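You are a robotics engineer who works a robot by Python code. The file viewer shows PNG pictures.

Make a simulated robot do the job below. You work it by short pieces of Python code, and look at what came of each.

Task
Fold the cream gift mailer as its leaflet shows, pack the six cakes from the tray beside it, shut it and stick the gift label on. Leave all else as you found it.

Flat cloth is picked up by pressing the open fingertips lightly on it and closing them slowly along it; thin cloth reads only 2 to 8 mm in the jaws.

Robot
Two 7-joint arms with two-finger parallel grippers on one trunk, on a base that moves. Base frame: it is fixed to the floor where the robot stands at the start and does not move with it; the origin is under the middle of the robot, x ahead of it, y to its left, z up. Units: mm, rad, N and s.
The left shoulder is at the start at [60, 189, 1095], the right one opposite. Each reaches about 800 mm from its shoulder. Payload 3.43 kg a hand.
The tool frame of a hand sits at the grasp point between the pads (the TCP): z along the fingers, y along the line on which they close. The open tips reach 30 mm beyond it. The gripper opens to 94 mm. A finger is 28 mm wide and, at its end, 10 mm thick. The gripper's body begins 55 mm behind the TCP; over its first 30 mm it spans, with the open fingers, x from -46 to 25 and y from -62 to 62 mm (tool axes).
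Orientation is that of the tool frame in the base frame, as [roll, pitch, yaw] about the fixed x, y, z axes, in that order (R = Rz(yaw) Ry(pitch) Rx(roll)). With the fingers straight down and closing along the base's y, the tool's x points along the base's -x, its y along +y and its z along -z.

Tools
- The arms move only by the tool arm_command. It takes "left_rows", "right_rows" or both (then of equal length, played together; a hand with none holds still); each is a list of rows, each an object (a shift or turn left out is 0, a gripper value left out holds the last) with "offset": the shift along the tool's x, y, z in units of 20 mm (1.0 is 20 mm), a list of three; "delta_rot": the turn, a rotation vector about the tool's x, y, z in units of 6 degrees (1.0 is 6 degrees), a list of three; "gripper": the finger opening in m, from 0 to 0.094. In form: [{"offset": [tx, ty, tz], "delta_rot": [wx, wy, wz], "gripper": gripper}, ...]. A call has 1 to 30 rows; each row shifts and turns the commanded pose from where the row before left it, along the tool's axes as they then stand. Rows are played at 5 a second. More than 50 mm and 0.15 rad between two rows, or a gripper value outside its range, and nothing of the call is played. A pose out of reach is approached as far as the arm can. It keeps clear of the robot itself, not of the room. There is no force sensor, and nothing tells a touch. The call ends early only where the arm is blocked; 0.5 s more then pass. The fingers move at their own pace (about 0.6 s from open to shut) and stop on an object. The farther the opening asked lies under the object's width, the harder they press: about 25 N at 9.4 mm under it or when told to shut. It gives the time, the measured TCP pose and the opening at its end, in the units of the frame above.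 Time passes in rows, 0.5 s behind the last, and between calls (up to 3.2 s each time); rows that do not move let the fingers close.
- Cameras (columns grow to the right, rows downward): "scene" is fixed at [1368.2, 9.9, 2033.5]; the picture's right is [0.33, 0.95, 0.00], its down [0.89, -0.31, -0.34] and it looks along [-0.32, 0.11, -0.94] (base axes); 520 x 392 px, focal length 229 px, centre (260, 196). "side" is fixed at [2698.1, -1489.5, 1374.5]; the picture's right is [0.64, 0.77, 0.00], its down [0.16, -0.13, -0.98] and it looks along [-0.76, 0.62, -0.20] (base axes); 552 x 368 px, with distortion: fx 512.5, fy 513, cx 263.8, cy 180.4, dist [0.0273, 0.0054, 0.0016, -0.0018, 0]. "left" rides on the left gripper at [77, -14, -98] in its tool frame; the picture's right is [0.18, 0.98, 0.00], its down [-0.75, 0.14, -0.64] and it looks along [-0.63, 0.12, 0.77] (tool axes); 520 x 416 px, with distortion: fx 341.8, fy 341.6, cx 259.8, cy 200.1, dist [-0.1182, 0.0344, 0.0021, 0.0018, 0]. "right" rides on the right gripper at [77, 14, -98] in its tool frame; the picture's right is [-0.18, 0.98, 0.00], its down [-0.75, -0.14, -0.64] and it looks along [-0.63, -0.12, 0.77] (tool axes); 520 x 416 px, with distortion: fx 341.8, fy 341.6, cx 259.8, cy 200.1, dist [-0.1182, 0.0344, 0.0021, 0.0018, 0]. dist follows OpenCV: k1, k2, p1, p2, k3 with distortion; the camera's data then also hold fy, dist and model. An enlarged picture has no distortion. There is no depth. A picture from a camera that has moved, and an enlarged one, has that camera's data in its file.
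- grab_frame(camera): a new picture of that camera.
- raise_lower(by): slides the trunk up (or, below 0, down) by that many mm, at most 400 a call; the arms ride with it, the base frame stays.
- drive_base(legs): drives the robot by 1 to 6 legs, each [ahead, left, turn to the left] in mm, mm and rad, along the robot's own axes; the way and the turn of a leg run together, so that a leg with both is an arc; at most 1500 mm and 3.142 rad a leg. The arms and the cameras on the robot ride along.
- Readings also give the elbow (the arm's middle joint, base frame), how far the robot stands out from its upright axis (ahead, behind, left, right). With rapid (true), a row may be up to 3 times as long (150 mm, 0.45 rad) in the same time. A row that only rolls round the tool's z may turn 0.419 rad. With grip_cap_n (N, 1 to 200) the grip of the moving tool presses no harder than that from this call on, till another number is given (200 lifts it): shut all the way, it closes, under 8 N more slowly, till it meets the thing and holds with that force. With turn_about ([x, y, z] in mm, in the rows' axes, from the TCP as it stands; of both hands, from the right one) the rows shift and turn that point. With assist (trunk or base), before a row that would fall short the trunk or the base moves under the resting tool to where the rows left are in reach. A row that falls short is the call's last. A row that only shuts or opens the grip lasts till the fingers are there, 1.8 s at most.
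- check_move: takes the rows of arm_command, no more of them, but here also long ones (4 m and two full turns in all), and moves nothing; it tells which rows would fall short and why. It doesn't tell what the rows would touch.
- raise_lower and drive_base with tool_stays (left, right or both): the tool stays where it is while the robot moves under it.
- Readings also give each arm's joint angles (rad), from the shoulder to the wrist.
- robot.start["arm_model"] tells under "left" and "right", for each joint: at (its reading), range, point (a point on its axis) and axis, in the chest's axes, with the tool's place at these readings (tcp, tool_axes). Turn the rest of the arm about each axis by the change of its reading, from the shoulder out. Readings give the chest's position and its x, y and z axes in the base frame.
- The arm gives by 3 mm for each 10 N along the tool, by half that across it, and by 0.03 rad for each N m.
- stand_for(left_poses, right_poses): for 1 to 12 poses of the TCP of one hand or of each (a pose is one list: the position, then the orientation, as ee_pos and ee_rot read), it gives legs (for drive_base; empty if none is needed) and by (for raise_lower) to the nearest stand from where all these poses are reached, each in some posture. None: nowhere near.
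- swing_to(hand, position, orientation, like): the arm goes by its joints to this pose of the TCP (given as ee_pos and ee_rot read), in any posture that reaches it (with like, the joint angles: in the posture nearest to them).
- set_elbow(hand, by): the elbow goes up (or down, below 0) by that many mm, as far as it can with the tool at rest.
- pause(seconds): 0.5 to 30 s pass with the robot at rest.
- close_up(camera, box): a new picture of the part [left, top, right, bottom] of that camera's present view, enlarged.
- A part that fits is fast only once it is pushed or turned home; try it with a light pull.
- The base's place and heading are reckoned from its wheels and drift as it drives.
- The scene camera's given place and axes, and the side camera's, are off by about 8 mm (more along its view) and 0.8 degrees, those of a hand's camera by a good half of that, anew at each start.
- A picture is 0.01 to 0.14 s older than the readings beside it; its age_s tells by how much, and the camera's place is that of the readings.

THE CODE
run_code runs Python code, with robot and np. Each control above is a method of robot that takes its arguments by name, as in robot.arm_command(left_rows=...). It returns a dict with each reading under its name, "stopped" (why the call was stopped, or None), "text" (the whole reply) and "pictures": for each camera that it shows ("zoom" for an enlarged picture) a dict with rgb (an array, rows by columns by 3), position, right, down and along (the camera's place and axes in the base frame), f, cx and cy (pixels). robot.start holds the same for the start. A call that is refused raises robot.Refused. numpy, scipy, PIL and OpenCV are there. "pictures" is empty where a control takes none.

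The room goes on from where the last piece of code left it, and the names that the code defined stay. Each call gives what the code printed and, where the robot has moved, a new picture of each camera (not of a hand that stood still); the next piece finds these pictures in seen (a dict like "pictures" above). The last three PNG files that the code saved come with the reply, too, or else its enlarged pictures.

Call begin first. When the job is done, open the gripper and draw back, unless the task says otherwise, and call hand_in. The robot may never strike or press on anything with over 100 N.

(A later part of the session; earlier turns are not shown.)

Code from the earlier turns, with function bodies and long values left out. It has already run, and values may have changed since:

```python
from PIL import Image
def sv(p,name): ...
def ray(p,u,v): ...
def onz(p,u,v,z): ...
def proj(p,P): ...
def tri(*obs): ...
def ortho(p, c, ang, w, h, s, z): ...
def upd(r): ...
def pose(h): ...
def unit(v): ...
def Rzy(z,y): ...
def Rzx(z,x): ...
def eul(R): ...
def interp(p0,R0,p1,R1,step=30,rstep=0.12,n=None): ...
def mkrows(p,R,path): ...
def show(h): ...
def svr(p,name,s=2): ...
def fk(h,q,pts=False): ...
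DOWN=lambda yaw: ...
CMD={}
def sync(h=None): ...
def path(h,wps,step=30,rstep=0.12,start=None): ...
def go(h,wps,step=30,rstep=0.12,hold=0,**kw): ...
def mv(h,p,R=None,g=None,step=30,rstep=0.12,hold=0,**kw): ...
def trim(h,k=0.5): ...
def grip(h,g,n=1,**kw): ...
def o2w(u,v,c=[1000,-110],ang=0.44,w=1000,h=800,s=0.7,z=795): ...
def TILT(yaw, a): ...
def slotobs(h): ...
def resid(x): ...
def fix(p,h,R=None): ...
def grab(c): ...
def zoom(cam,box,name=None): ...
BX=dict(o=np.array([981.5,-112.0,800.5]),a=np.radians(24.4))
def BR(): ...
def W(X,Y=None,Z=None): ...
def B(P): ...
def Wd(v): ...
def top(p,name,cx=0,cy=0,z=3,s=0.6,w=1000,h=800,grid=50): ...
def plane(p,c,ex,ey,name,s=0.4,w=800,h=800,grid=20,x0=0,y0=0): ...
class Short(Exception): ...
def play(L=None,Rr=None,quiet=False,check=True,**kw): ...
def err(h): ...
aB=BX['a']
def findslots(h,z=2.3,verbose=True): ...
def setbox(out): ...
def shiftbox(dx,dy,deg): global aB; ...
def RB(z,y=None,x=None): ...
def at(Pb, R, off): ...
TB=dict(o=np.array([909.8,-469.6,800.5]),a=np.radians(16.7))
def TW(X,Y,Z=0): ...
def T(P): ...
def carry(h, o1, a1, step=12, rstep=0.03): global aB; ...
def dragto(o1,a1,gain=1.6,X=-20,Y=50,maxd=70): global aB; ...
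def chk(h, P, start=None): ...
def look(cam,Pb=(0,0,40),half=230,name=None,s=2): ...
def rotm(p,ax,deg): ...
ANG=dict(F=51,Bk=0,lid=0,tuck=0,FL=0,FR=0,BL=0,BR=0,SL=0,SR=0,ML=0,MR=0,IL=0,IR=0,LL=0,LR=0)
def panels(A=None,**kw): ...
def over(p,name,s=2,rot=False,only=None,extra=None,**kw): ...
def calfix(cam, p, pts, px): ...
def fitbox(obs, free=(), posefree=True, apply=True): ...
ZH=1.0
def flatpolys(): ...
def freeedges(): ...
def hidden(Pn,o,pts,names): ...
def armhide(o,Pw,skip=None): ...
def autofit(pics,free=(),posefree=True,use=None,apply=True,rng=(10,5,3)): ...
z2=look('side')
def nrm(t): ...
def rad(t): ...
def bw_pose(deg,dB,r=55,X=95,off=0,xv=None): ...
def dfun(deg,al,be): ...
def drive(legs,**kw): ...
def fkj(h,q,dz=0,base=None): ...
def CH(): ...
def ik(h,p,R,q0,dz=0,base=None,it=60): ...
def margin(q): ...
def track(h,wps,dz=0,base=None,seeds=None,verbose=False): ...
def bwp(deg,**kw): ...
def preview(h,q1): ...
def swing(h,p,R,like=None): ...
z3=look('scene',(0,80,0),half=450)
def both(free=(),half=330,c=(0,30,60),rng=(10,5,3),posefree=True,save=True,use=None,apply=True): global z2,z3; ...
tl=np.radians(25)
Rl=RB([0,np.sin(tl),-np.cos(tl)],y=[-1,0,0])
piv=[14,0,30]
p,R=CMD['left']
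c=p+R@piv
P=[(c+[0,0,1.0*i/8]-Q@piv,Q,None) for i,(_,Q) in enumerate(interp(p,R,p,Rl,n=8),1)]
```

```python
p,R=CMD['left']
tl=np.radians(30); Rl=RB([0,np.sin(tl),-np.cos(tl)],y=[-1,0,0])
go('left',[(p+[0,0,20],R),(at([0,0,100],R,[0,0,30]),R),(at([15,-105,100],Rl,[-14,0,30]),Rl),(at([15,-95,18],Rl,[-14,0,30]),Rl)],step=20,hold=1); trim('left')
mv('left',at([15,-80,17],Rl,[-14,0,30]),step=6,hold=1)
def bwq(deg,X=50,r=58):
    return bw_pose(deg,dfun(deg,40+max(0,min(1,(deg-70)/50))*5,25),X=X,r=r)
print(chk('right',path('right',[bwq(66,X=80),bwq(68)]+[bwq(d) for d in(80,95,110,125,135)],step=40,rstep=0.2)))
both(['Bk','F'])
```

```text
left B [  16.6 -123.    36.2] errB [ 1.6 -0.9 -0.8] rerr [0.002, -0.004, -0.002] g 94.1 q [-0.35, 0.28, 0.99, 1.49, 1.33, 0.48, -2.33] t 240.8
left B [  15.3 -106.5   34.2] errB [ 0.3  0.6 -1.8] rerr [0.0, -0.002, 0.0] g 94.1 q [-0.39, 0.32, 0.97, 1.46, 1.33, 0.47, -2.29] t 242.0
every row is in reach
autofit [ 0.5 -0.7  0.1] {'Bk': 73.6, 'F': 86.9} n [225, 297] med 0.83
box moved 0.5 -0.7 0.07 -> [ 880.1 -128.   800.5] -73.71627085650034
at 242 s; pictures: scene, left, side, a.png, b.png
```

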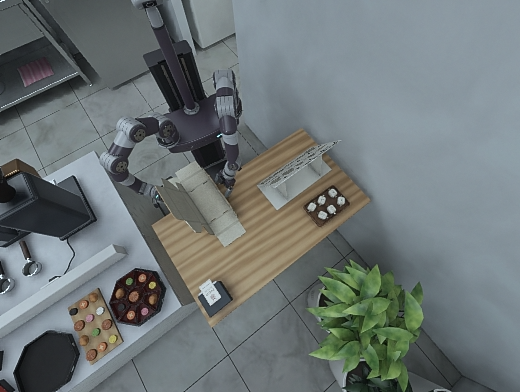

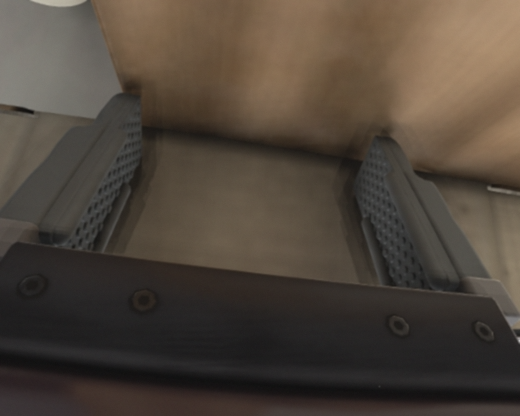

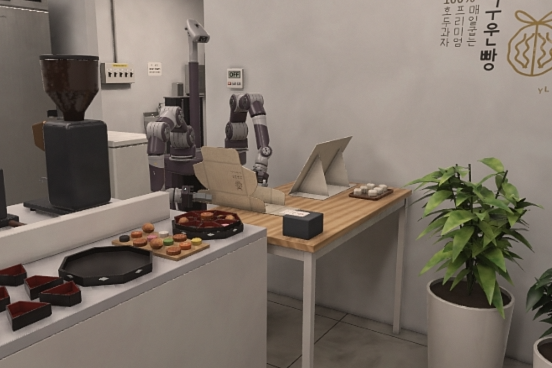

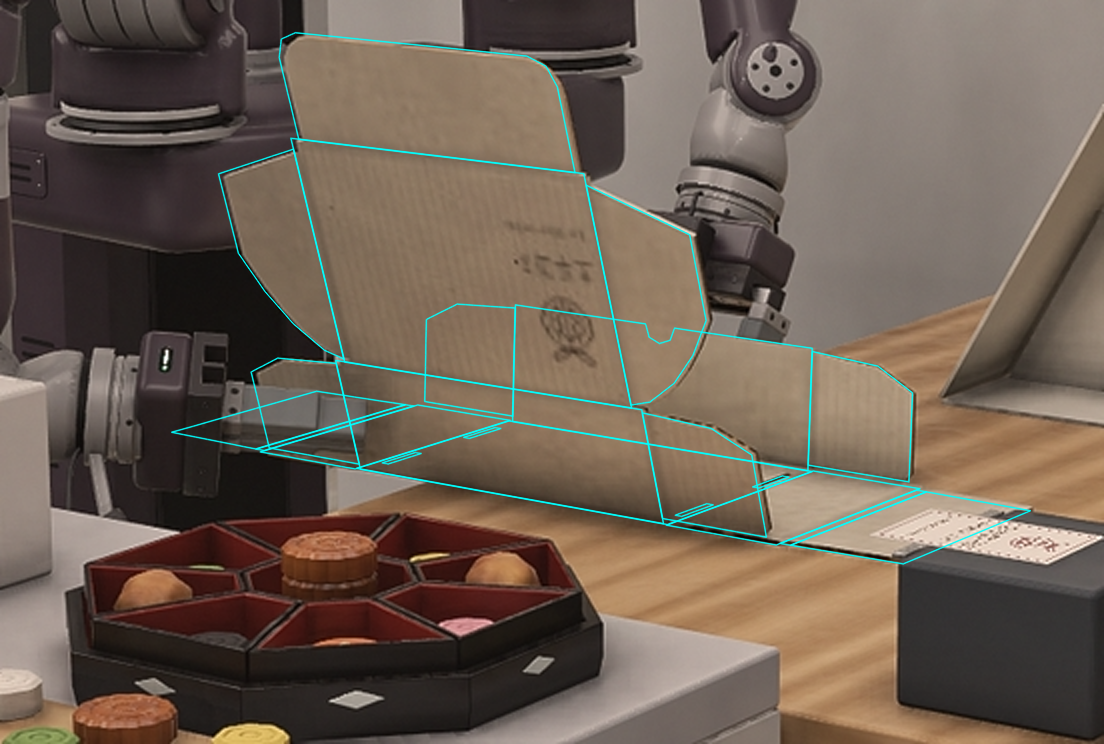

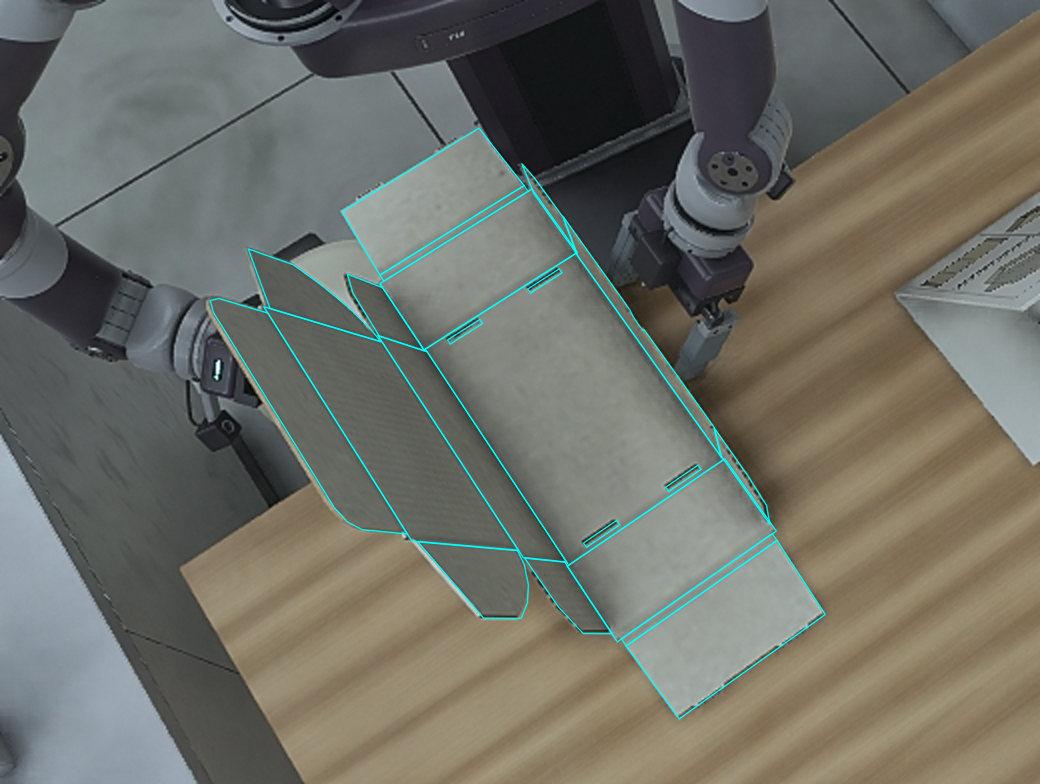

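```python
go('right',[bwq(66,X=80,r=62),bwq(68,r=62)],step=12,rstep=0.08,quiet=True)
go('right',[bwq(d,r=62-(d-70)/10) for d in(75,85,95,105,115,125)],step=8,rstep=0.08,hold=2); err('left')
ANG['Bk']=120; both(['Bk','lid','F'],rng=(25,12,5,3))
```

```text
right B [61.6 69.2 71.2] errB [-0.   0.9 -0.3] rerr [-0.004, -0.001, -0.003] g 0.0 q [0.61, 0.09, 1.1, 1.89, -1.3, -0.86, -1.74] t 248.2
left B [  13.9 -106.8   36. ] errB [-0.6 -0.3  0. ] rerr [-0.002, -0.003, -0.002] g 94.1 q [-0.39, 0.32, 0.96, 1.46, 1.33, 0.47, -2.29] t 248.2
autofit [ 0.2 -2.1 -0.5] {'Bk': 119.1, 'lid': 1.2, 'F': 88.2} n [231, 233] med 0.88
box moved 0.2 -2.1 -0.51 -> [ 879.3 -126.   800.5] -74.22792034385955
at 248 s; pictures: scene, right, side, a.png, b.png
```

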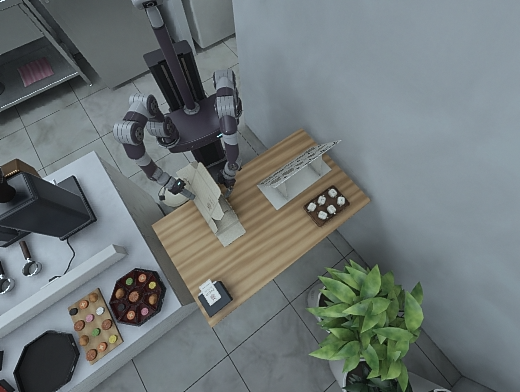

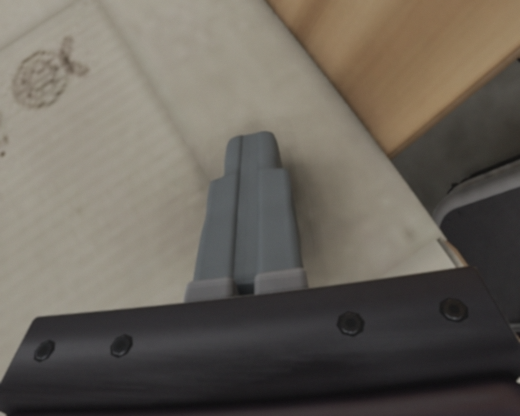

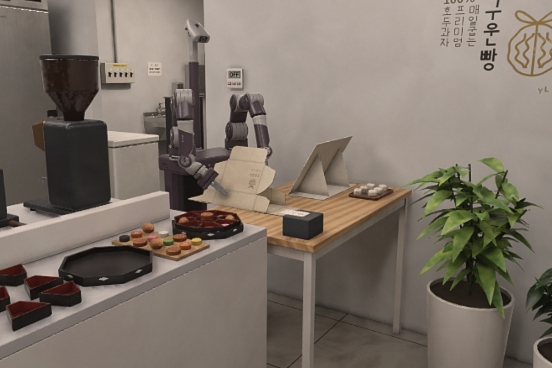

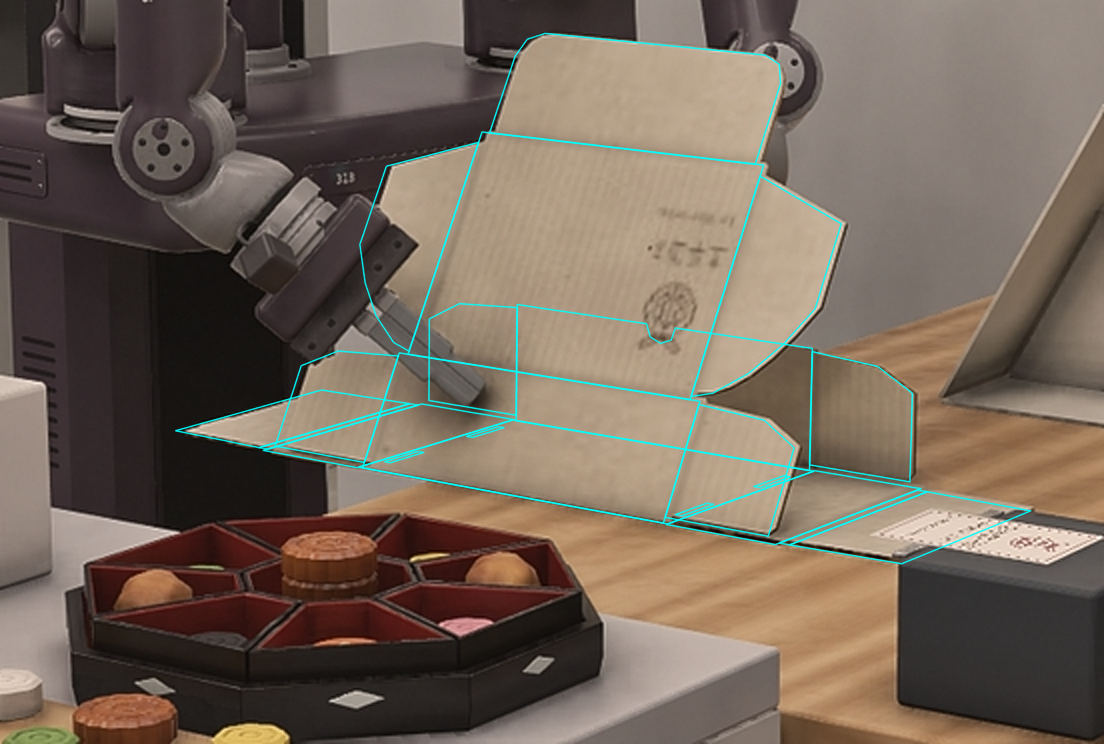

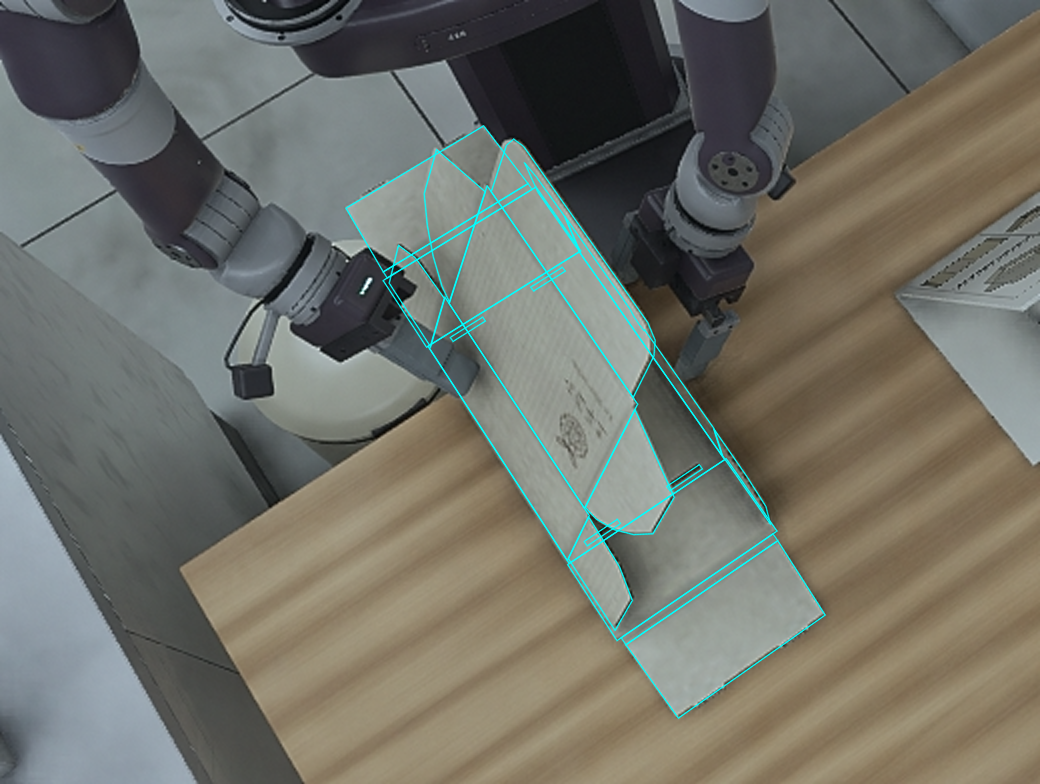

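```python
go('right',[bwq(d,r=56) for d in(128,132,135)],step=6,rstep=0.08,hold=2)
ANG['Bk']=131; both(['Bk','lid','F'],rng=(15,8,4),save=False)
go('right',[bwq(d,r=58) for d in(120,105,90,75)],step=12,rstep=0.1,hold=3)
ANG['Bk']=87; both(['Bk','lid','F'],rng=(25,12,5,3))
```

```text
right B [60.9 58.2 70.8] errB [-0.7  1.7  2. ] rerr [-0.0, -0.002, -0.002] g 0.0 q [0.47, -0.08, 1.21, 1.94, -1.02, -0.76, -1.95] t 249.5
autofit [ 0.2 -0.6  0. ] {'Bk': 130.5, 'lid': 1.6, 'F': 91.2} n [240, 234] med 1.07
box moved 0.2 -0.6 0.01 -> [ 879.  -125.5  800.5] -74.22268505589442
right B [ 64.3 125.2  55.7] errB [0.6 0.8 1.1] rerr [0.001, -0.003, 0.002] g 0.0 q [0.92, 0.76, 0.86, 1.5, -1.81, -1.41, -1.07] t 252.6
autofit [-1.5  1.7  0.2] {'Bk': 93.0, 'lid': -3.0, 'F': 86.5} n [215, 304] med 0.7
box moved -1.5 1.7 0.19 -> [ 880.9 -126.7  800.5] -74.02939299828866
at 253 s; pictures: scene, right, side, a.png, b.png
```

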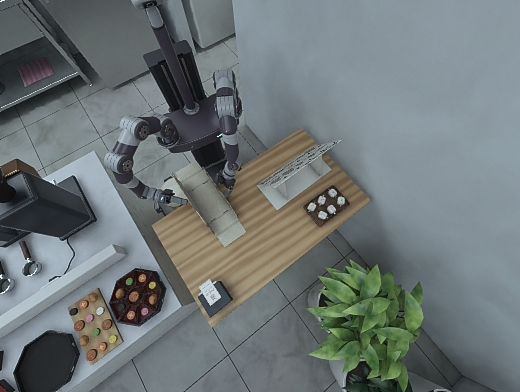

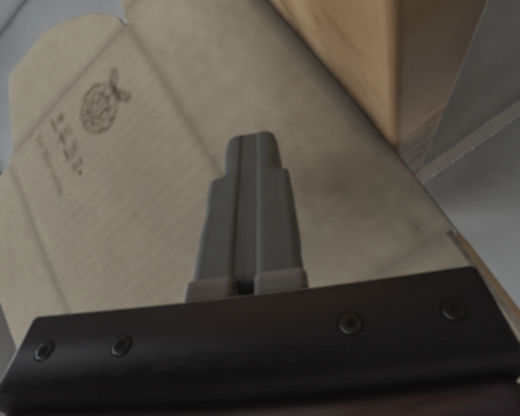

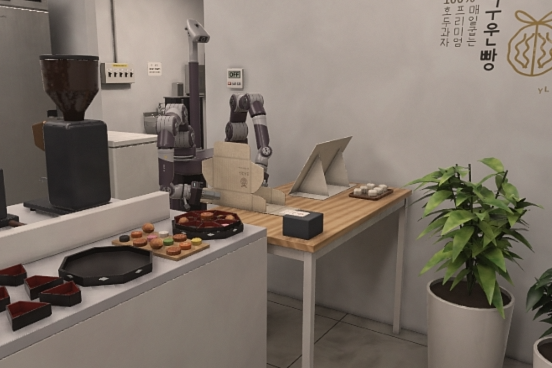

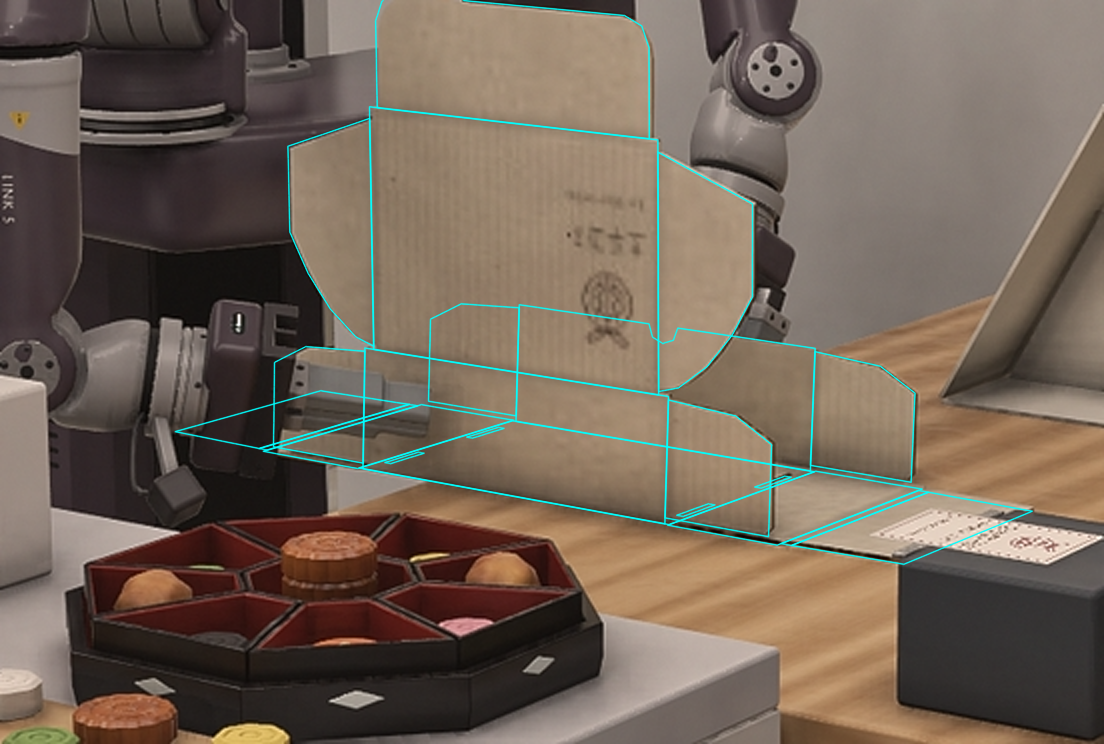

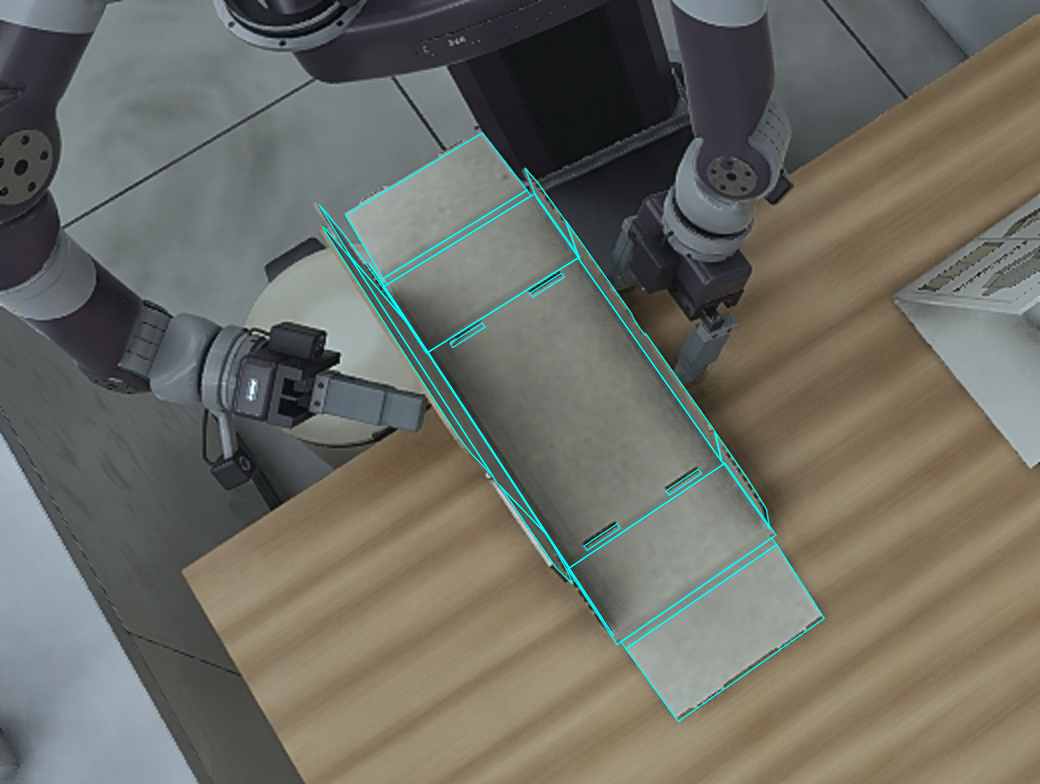

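```python
ANG.update(Bk=90.5,lid=-0.5,F=87)
p,R=CMD['left']
go('left',[(p+Wd([0,-15,10]),R),(at([0,-110,100],R,[-14,0,30]),R),(W(-35,-10,130),DOWN(aB))],step=20,quiet=True)
mv('left',W(-35,-10,45),step=25,hold=1,quiet=True); mv('left',W(-35,-10,25),step=7,hold=1)
def ear_pose(sx,sy,phi,d,r=55,c=16,Z=40,xv=(0,0,-1)):
    f=np.radians(phi); e=np.array([sx*np.cos(f),-sy*np.sin(f),0]); n=np.array([-sx*np.sin(f),-sy*np.cos(f),0])
    R=RB(d,x=xv); return at(np.array([sx*113,sy*75.5,Z])+r*e-c*n,R,[0,0,26]),R
def dyaw(sx,yaw,el): 
    y=np.radians(yaw); e=np.radians(el); return np.array([-sx*np.cos(y)*np.cos(e),np.sin(y)*np.cos(e),-np.sin(e)])
def earBR(phi,**kw): return ear_pose(1,1,phi,dyaw(1,-20+45*np.clip(phi,0,133)/133,42),**kw)
wps=[earBR(0,c=40)]+[earBR(f) for f in(0,30,60,90,115,133)]
track('right',wps,verbose=True)
print(chk('right',path('right',[(CMD['right'][0]+Wd([60,10,0]),None)]+wps,step=50,rstep=0.25)))
```

```text
left B [-35.5  -8.3  31.4] errB [-0.5  1.7  6.4] rerr [0.0, -0.001, 0.004] g 93.9 q [-0.68, 1.0, 0.25, 1.09, 0.0, 0.79, -0.76] t 258.0
 err 0.0 margin 0.56 [1.23, 0.33, 0.94, 2.1, -1.49, -0.83, -0.32] [-0.45, 0.26, 1.08, 2.19, 0.6, -1.14, 0.29]
 err 354.3 margin 0.0 [1.23, 0.47, 0.77, 2.21, 1.72, 0.84, 2.73] [-0.3, -0.31, 1.62, 2.19, 2.86, 0.96, 3.0]
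right hand would fall short: row 10, 11, 12, 13, 14 (row 10: the arm would meet the robot's body; short by 8.0 mm and 0.052 rad; the last pose is in reach with the trunk moved by -50.0 mm; with assist the robot looks for a place from which the rows are in reach)
at 258 s; pictures: scene, left, side
```

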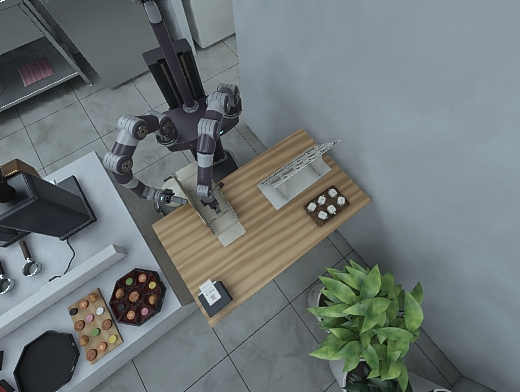

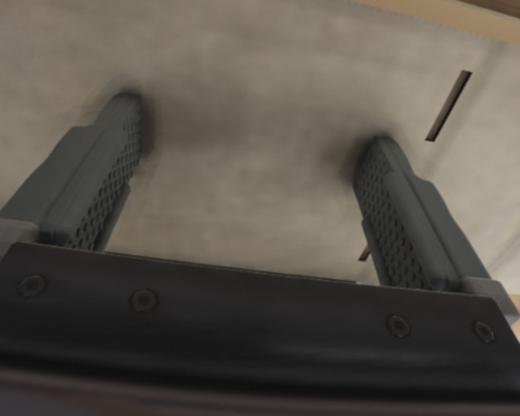

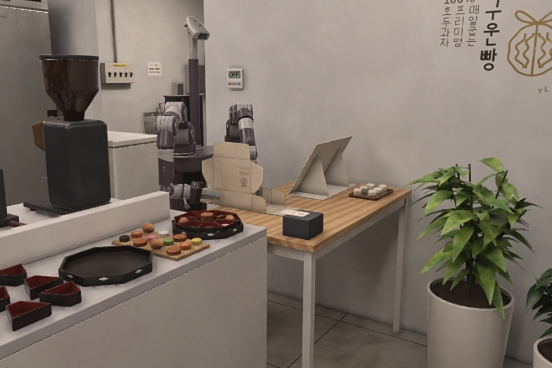

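```python
cur=dict(BX)
def earB(sx,phi,y0=0,y1=28,el=45,**kw): return ear_pose(sx,1,phi,dyaw(sx,y0+(y1-y0)*np.clip(phi,0,133)/133,el),**kw)
def earF(sx,phi,**kw): return ear_pose(sx,-1,phi,(-sx*0.15,0.1,-1),xv=(0,-1,0),**kw)
for (xt,yt,dg) in [(-300,70,0),(-330,70,-15),(-280,60,-10)]:
    BX.update(o=TW(xt,yt),a=TB['a']+np.radians(dg)); print('box',xt,yt,dg)
    for h,sx in(('right',1),('left',-1)):
        for el in(45,55):
            print(h,'back ear',el); track(h,[earB(sx,0,c=35,el=el)]+[earB(sx,f,el=el) for f in(0,45,90,133)],verbose=True)
        print(h,'front ear'); track(h,[earF(sx,0,c=35)]+[earF(sx,f) for f in(0,45,90,133)],verbose=True)
BX.update(cur)
```

```text
box -300 70 0
right back ear 45
right back ear 55
 err 640.9 margin 0.0 [0.49, 1.73, -0.23, 0.3, -2.65, -1.72, 0.93] [0.36, 2.71, -0.45, 0.03, -2.48, -2.01, 2.56]
right front ear
 err 0.0 margin 0.49 [0.67, 0.55, 0.33, 1.96, 0.46, 0.39, -1.24] [0.34, 0.6, 0.28, 1.9, 0.48, 0.39, -0.93]
 err 0.1 margin 0.13 [0.67, 0.63, 0.16, 2.05, -2.65, -0.37, 1.87] [0.34, 0.68, 0.13, 1.99, -2.63, -0.37, 2.19]
left back ear 45
 err 0.0 margin 1.04 [-0.07, 0.95, 0.18, 1.56, -1.82, -0.8, 0.64] [-0.48, 0.59, 0.58, 1.82, -0.55, -0.65, 0.12]
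 err 0.1 margin 0.15 [-0.07, 0.79, 0.51, 1.34, 1.27, 0.81, -2.43] [-0.48, 0.14, 1.36, 1.22, 2.32, 0.44, -2.7]
left back ear 55
 err 0.0 margin 0.84 [-0.14, 0.91, 0.15, 1.57, -2.02, -0.66, 0.88] [-0.52, 0.55, 0.56, 1.73, -0.73, -0.36, 0.35]
 err 0.0 margin 0.29 [-0.14, 0.8, 0.37, 1.43, 1.09, 0.67, -2.22] [-0.52, 0.19, 1.23, 1.22, 1.83, 0.24, -2.19]
left front ear
 err 0.0 margin 0.67 [-0.74, 0.4, 0.45, 2.12, 1.69, 0.02, -0.8] [-0.7, 0.73, 0.15, 1.8, 0.09, 0.29, 0.76]
 err 0.0 margin 0.67 [-0.74, 0.36, 0.52, 2.07, 0.96, 0.02, -0.08] [-0.7, 0.73, 0.15, 1.79, 0.09, 0.29, 0.76]
 err 0.0 margin 0.65 [-0.74, 0.27, 0.66, 1.98, 0.37, 0.06, 0.52] [-0.7, 0.65, 0.31, 1.7, 0.09, 0.31, 0.77]
 err 45.3 margin 0.0 [-0.74, 0.31, 0.6, 2.02, -2.62, -0.04, -2.78] [-0.7, 0.84, -0.05, 1.91, -2.86, -0.27, -2.39]
 err 152.9 margin 0.0 [-0.74, 0.44, 0.38, 2.16, -0.87, -0.03, 1.76] [-0.7, 0.9, -0.17, 1.99, -2.86, -0.23, 3.0]
box -330 70 -15
right back ear 45
 err 0.0 margin 0.41 [0.61, 1.21, 0.15, 0.96, -2.45, -1.34, 0.73] [0.58, 0.63, 0.54, 1.76, -1.75, -0.8, 0.3]
right back ear 55
 err 0.0 margin 0.32 [0.56, 1.09, 0.15, 1.1, -2.54, -1.16, 0.78] [0.49, 0.6, 0.46, 1.83, -1.82, -0.63, 0.44]
right front ear
 err 0.0 margin 0.68 [0.62, 0.2, 0.7, 2.06, 0.86, 0.23, -1.34] [0.26, 0.44, 0.45, 1.99, 0.72, 0.24, -0.82]
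 err 0.1 margin 0.45 [0.62, 0.38, 0.43, 2.23, -1.98, -0.19, 1.5] [0.26, 0.6, 0.16, 2.16, -2.27, -0.21, 2.16]
left back ear 45
 err 0.0 margin 0.66 [-0.05, 1.15, 0.16, 1.08, -2.21, -1.07, 0.9] [-0.3, 0.63, 0.58, 1.66, -1.17, -0.65, 0.36]
left back ear 55
 err 0.0 margin 0.5 [-0.11, 1.09, 0.15, 1.13, -2.36, -0.95, 1.04] [-0.37, 0.64, 0.47, 1.68, -1.41, -0.45, 0.65]
 err 0.1 margin 0.01 [-0.11, 1.13, 0.06, 1.19, 0.79, 0.95, -2.11] [-0.37, 0.5, 0.74, 1.48, 1.6, 0.44, -2.34]
left front ear
 err 0.0 margin 0.65 [-0.45, 0.42, 0.43, 2.12, 1.23, 0.12, -0.88] [-0.58, 0.72, 0.17, 1.8, 0.3, 0.31, 0.18]
 err 0.0 margin 0.64 [-0.45, 0.27, 0.66, 1.97, 0.84, 0.15, -0.49] [-0.58, 0.71, 0.19, 1.78, 0.3, 0.32, 0.18]
 err 59.0 margin 0.0 [-0.45, 0.53, 0.24, 2.23, -1.6, -0.11, 1.95] [-0.57, 0.87, -0.12, 1.96, -2.82, -0.29, 3.0]
box -280 60 -10
right back ear 45
 err 0.1 margin 0.33 [0.65, 1.57, -0.07, 0.49, -2.52, -1.66, 0.85] [0.68, 0.72, 0.49, 1.58, -2.03, -0.89, 0.45]
right back ear 55
 err 0.0 margin 0.23 [0.6, 1.3, 0.08, 0.74, -2.63, -1.41, 0.82] [0.6, 0.66, 0.44, 1.66, -2.12, -0.73, 0.59]
right front ear
 err 0.0 margin 0.56 [0.76, 0.42, 0.47, 2.0, 0.58, 0.33, -1.27] [0.41, 0.52, 0.37, 1.93, 0.56, 0.33, -0.9]
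 err 0.1 margin 0.23 [0.76, 0.56, 0.23, 2.15, -2.48, -0.29, 1.78] [0.41, 0.64, 0.14, 2.07, -2.52, -0.3, 2.18]
left back ear 45
 err 0.0 margin 0.81 [-0.14, 1.07, 0.17, 1.26, -2.05, -0.92, 0.85] [-0.47, 0.64, 0.57, 1.68, -0.87, -0.59, 0.29]
 err 0.1 margin 0.04 [-0.14, 1.08, 0.14, 1.28, 1.09, 0.92, -2.29] [-0.47, 0.29, 1.23, 1.16, 1.98, 0.49, -2.52]
left back ear 55
 err 0.0 margin 0.62 [-0.2, 1.03, 0.14, 1.28, -2.24, -0.81, 1.06] [-0.52, 0.63, 0.49, 1.65, -1.16, -0.36, 0.63]
 err 0.0 margin 0.15 [-0.2, 1.03, 0.13, 1.29, 0.9, 0.81, -2.09] [-0.52, 0.42, 0.91, 1.33, 1.69, 0.33, -2.21]
left front ear
 err 0.0 margin 0.61 [-0.67, 0.52, 0.28, 2.15, 1.18, 0.07, -0.53] [-0.7, 0.77, 0.15, 1.71, 0.17, 0.35, 0.52]
 err 0.0 margin 0.61 [-0.67, 0.44, 0.42, 2.06, 0.88, 0.08, -0.23] [-0.7, 0.77, 0.15, 1.71, 0.17, 0.35, 0.52]
 err 0.0 margin 0.6 [-0.67, 0.32, 0.62, 1.93, 0.56, 0.12, 0.09] [-0.7, 0.74, 0.21, 1.67, 0.16, 0.36, 0.53]
 err 29.2 margin 0.0 [-0.67, 0.24, 0.75, 1.85, -2.71, -0.15, -2.92] [-0.7, 0.82, 0.06, 1.76, -2.86, -0.34, -2.62]
 err 117.3 margin 0.0 [-0.67, 0.64, 0.07, 2.27, -1.54, -0.06, 2.19] [-0.7, 0.91, -0.14, 1.88, -2.86, -0.31, 3.0]
at 258 s; pictures: none, as the robot has not moved
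```

```python
Rw=Rzx(unit(TW(-0.45,0.45,-0.77)-TW(0,0,0)),[0,0,-1])
go('right',[(CMD['right'][0]+Wd([50,40,10]),None),(TW(-75,-140,150),Rw)],step=25)
def pinch_front(X=-35,cam=+1,Z=52):
    p,R=CMD['left']
    if B(p)[2]<120:
        mv('left',p+[0,0,20],step=10,quiet=True); q=p.copy(); q[2]=800.5+135; mv('left',q,quiet=True)
    y=-75.5-50*np.cos(np.radians(ANG['F']))
    mv('left',W(X,y,135),DOWN(aB+cam*np.pi/2),g=40,rstep=0.14,hold=2,quiet=True); trim('left')
    mv('left',W(X,y,Z),step=20,hold=1,quiet=True); grip('left',0,grip_cap_n=30)
def unpinch():
    grip('left',40,n=2,quiet=True); p,R=CMD['left']; mv('left',p+[0,0,85],step=20,quiet=True)
pinch_front()
carry('left',TW(-305,80),TB['a']-np.radians(60),step=10,rstep=0.05)
carry('left',TW(-305,80),TB['a']-np.radians(25),step=10,rstep=0.05)
unpinch()
both(['Bk','lid','F'])
```

```text
right B [208.4 262.7 150. ] errB [ 0.9 -1.6  0. ] rerr [-0.005, -0.001, -0.003] g 0.0 q [1.26, 0.39, 0.47, 1.76, -2.5, -1.07, 0.49] t 261.8
left B [-34.1 -78.6  50.5] errB [ 0.9 -0.5 -1.5] rerr [0.003, -0.001, 0.002] g 7.2 q [-0.58, 0.78, 0.34, 1.36, -0.0, 0.66, 0.71] t 269.7
left B [-33.7 -76.4  50.6] errB [ 1.3  1.8 -1.4] rerr [0.003, 0.0, -0.0] g 7.2 q [-0.67, 0.76, 0.35, 1.39, 0.0, 0.64, 1.34] t 272.4
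left B [-33.9 -78.   51.7] errB [ 1.1  0.1 -0.3] rerr [0.001, 0.0, 0.001] g 7.2 q [-0.78, 0.71, 0.39, 1.45, 0.0, 0.6, 2.05] t 275.5
autofit [ 3.8 -3.3 -0.2] {'Bk': 84.9, 'lid': 3.4, 'F': 88.0} n [181, 335] med 0.97
box moved 3.8 -3.3 -0.19 -> [ 894.9 -157.8  800.5] -8.48538421260525
at 278 s; pictures: scene, right, left, side, a.png, b.png
```

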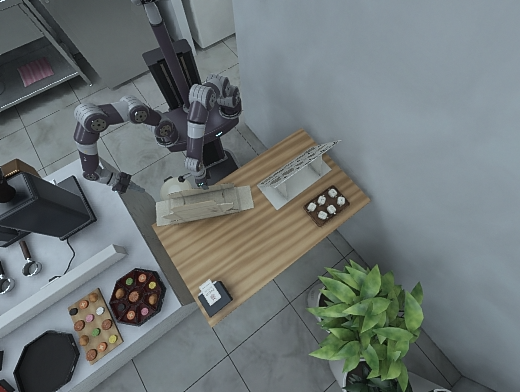

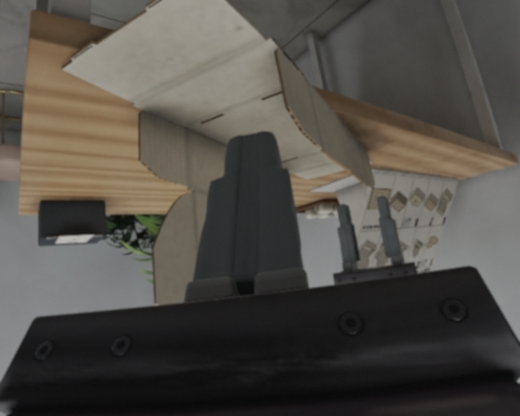

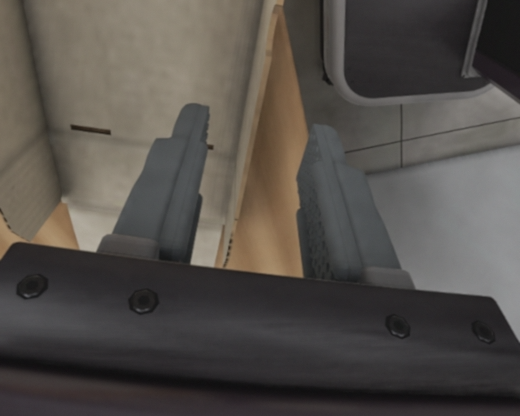

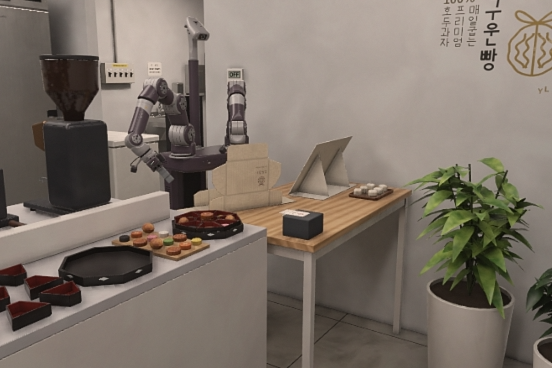

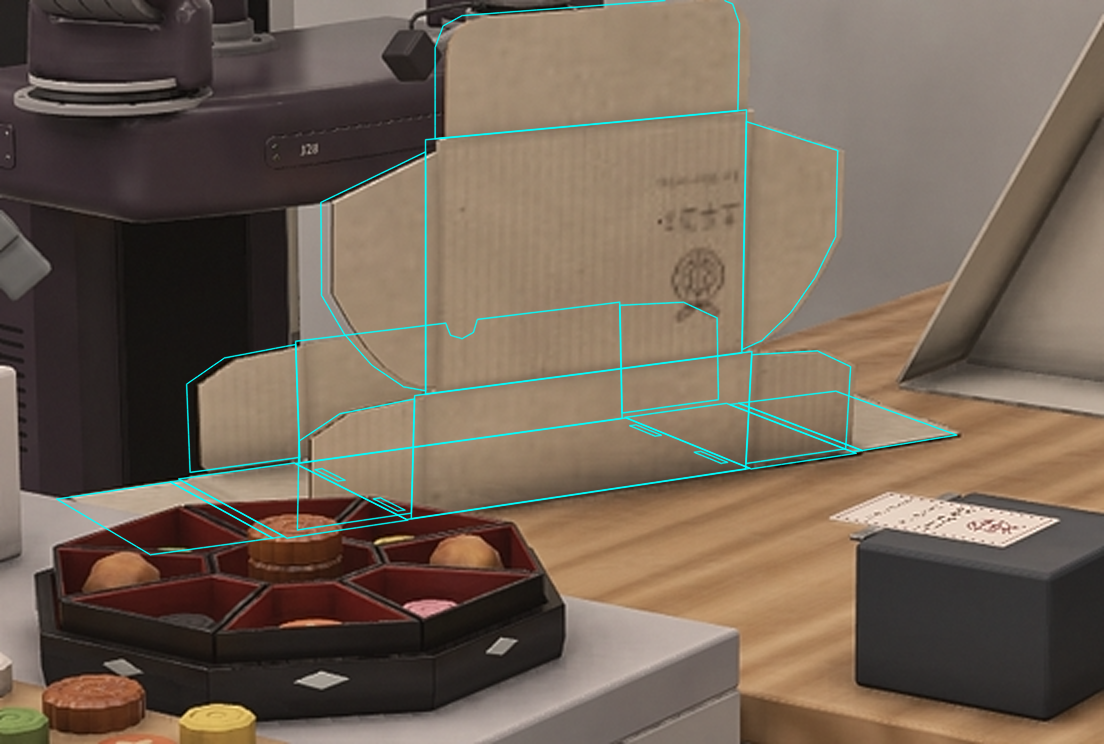

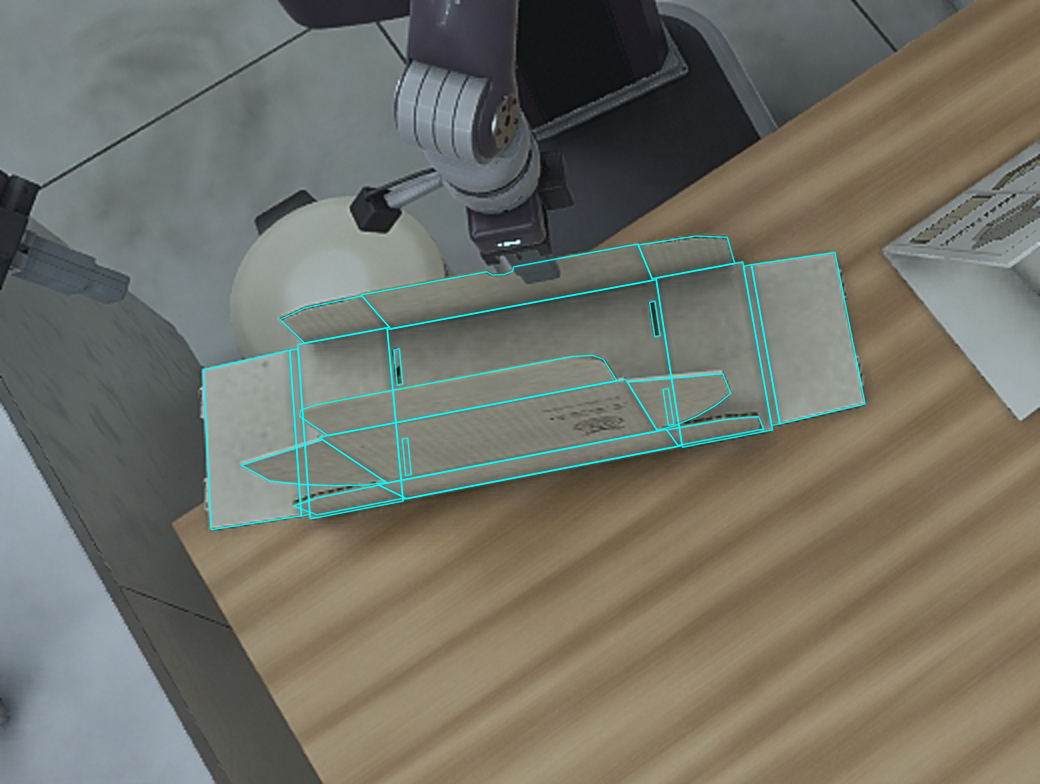

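```python
mv('left',W(-20,-60,190),DOWN(aB+np.pi/2),g=94,hold=2)
pl=grab('left'); pr=grab('right')
s=findslots('left')
ANG.update(Bk=89,lid=0,F=87)
zr=zoom('right',[40,0,400,288])
autofit([(pl,'left'),(zr,'right')],['Bk','F','lid'])
over(pl,'a.png',rot=True); over(zr,'b.png',rot=True)
s=findslots('left')
```

```text
left B [-18.5 -62.  190.7] errB [ 1.5 -2.   0.7] rerr [0.004, 0.001, 0.004] g 93.9 q [-0.8, 0.55, 0.23, 1.4, -0.0, 0.96, 2.08] t 278.7
slots {0: array([-110.6,  -40.6])}
autofit [0.3 0.2 0.5] {'Bk': 83.7, 'F': 88.5, 'lid': 5.9} n [75, 195] med 0.8
box moved 0.3 0.2 0.46 -> [ 895.1 -158.1  800.5] -8.022255595282516
slots {0: array([-111.2,  -39.9])}
at 279 s; pictures: scene, left, side, a.png, b.png
```

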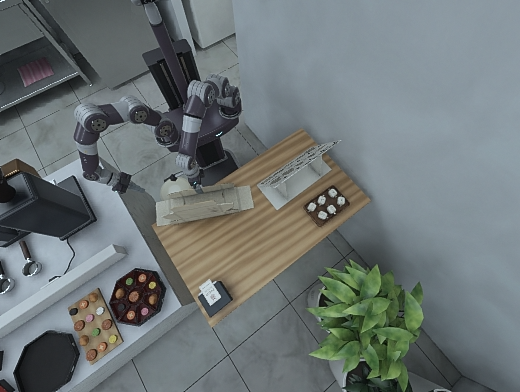

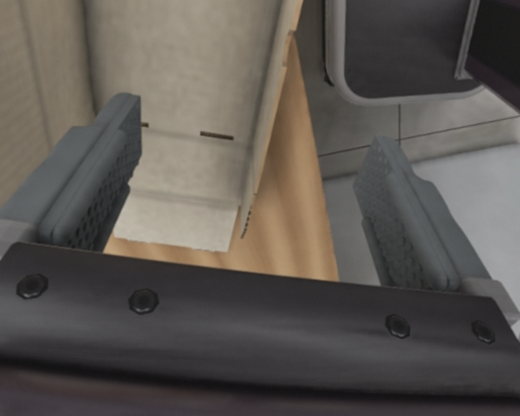

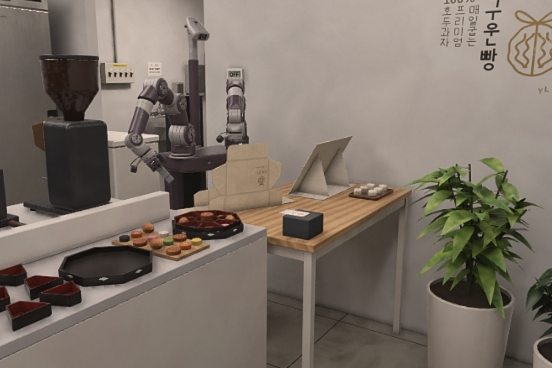

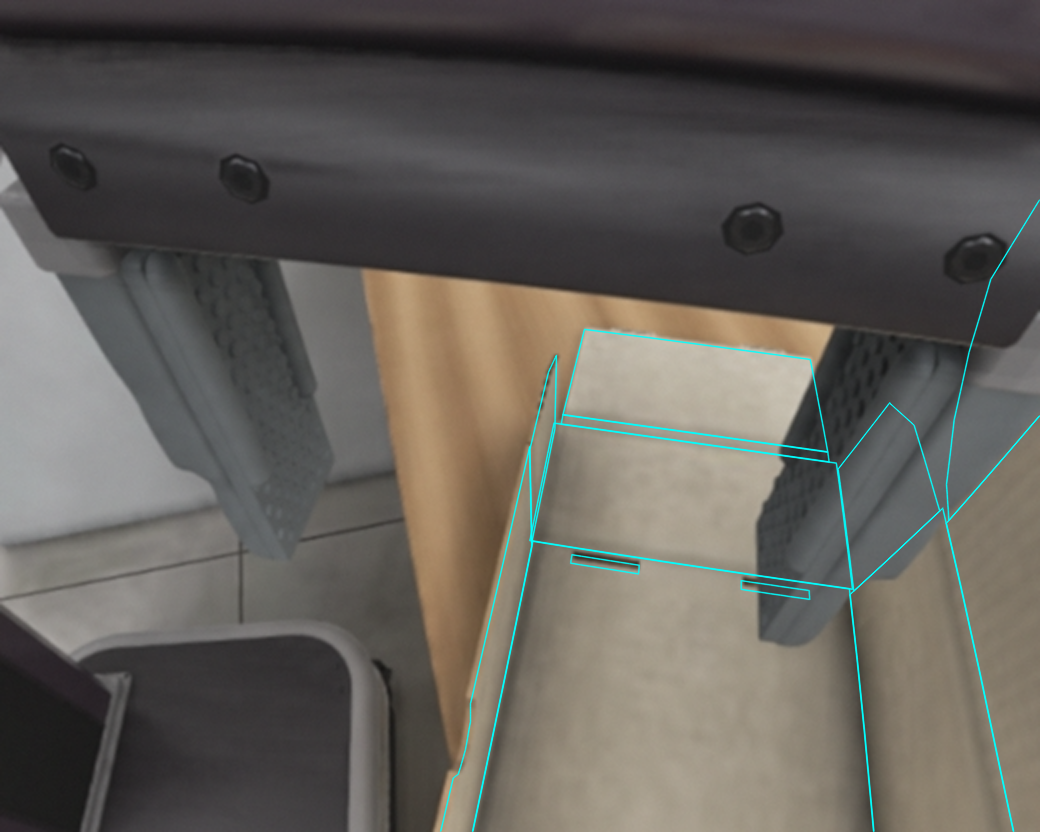

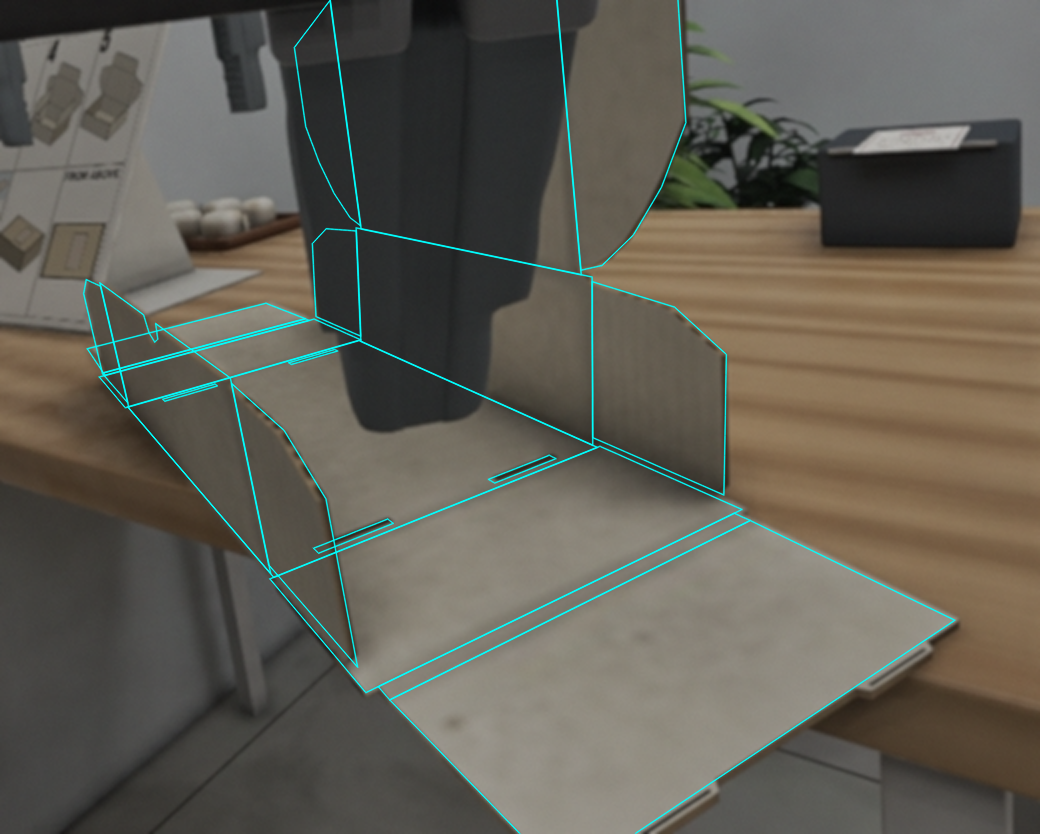

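```python
ANG.update(Bk=85.5,lid=3.5,F=88)
def mp(n,X,Y,**kw): return W((panels(**kw)[n][0]@np.array([X,Y,ZH,1]))[:3])
pts=np.array([mp('lid',106,298),mp('lid',-106,298),mp('LR',171,268),mp('LL',-171,268),mp('FR',185,-133),mp('BR',185,132),mp('IL',-272,70)])
px=np.array([(438,140),(752,111),(331,204),(844,150),(197,386),(308,441),(961,435)])/2
calfix('side',z2,pts,px)
def holdbase(h,X,Y,g=94,yaw=0,Z=25):
    p,R=CMD[h]
    mv(h,W(X,Y,135),DOWN(aB+yaw),g=g,rstep=0.14,hold=1,quiet=True); trim(h)
    mv(h,W(X,Y,45),step=25,hold=1,quiet=True); mv(h,W(X,Y,Z),step=7,hold=1)
holdbase('left',-45,0)
def earBR(phi,**kw): return earB(1,phi,y0=-8,y1=28,el=45,**kw)
wps=[earBR(0,r=105,c=35,Z=70),earBR(0,c=35)]+[earBR(f) for f in(0,30,60,90,115,133)]
track('right',wps,verbose=True)
print(chk('right',path('right',wps,step=50,rstep=0.25)))
```

```text
[2.4043, -6.7638, 2.4006, 0.0008, -0.0008, 0.0009] [-1.6  0.2  0.5 -0.2  0.1 -0.5 -0.3  0.6 -0.5 -0.5  1.1  0.3  0.7  0.1]
left B [-44.1   0.3  32.8] errB [0.9 0.3 7.8] rerr [0.003, -0.0, 0.002] g 93.5 q [-0.7, 0.96, 0.28, 1.12, 0.0, 0.77, 0.41] t 284.0
 err 0.0 margin 0.33 [0.78, 1.24, 0.1, 0.81, -2.53, -1.53, 0.74] [0.65, 0.58, 0.58, 1.81, -1.62, -0.78, 0.25]
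every row is in reach
at 284 s; pictures: scene, left, side
```

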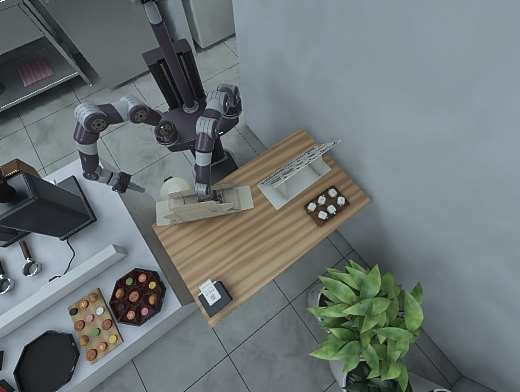

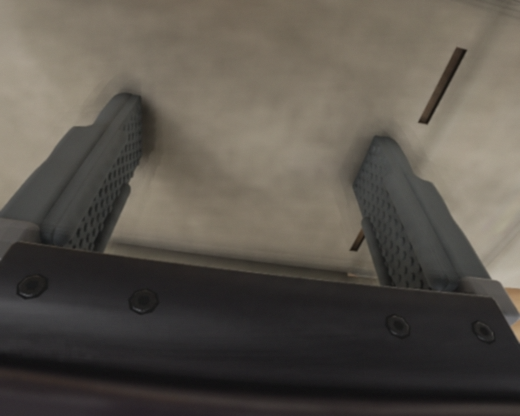

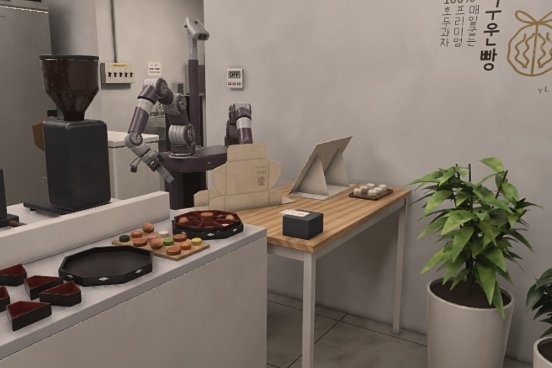

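```python
zs=zoom('scene',[60,140,240,340]); im=Image.fromarray(zs['rgb']); im.resize((im.width*2,im.height*2),Image.LANCZOS).save('a.png')
zd=zoom('side',[90,140,330,300]); im=Image.fromarray(zd['rgb']); im.resize((im.width*2,im.height*2),Image.LANCZOS).save('b.png')
```

```text
at 284 s; pictures: a.png, b.png
```

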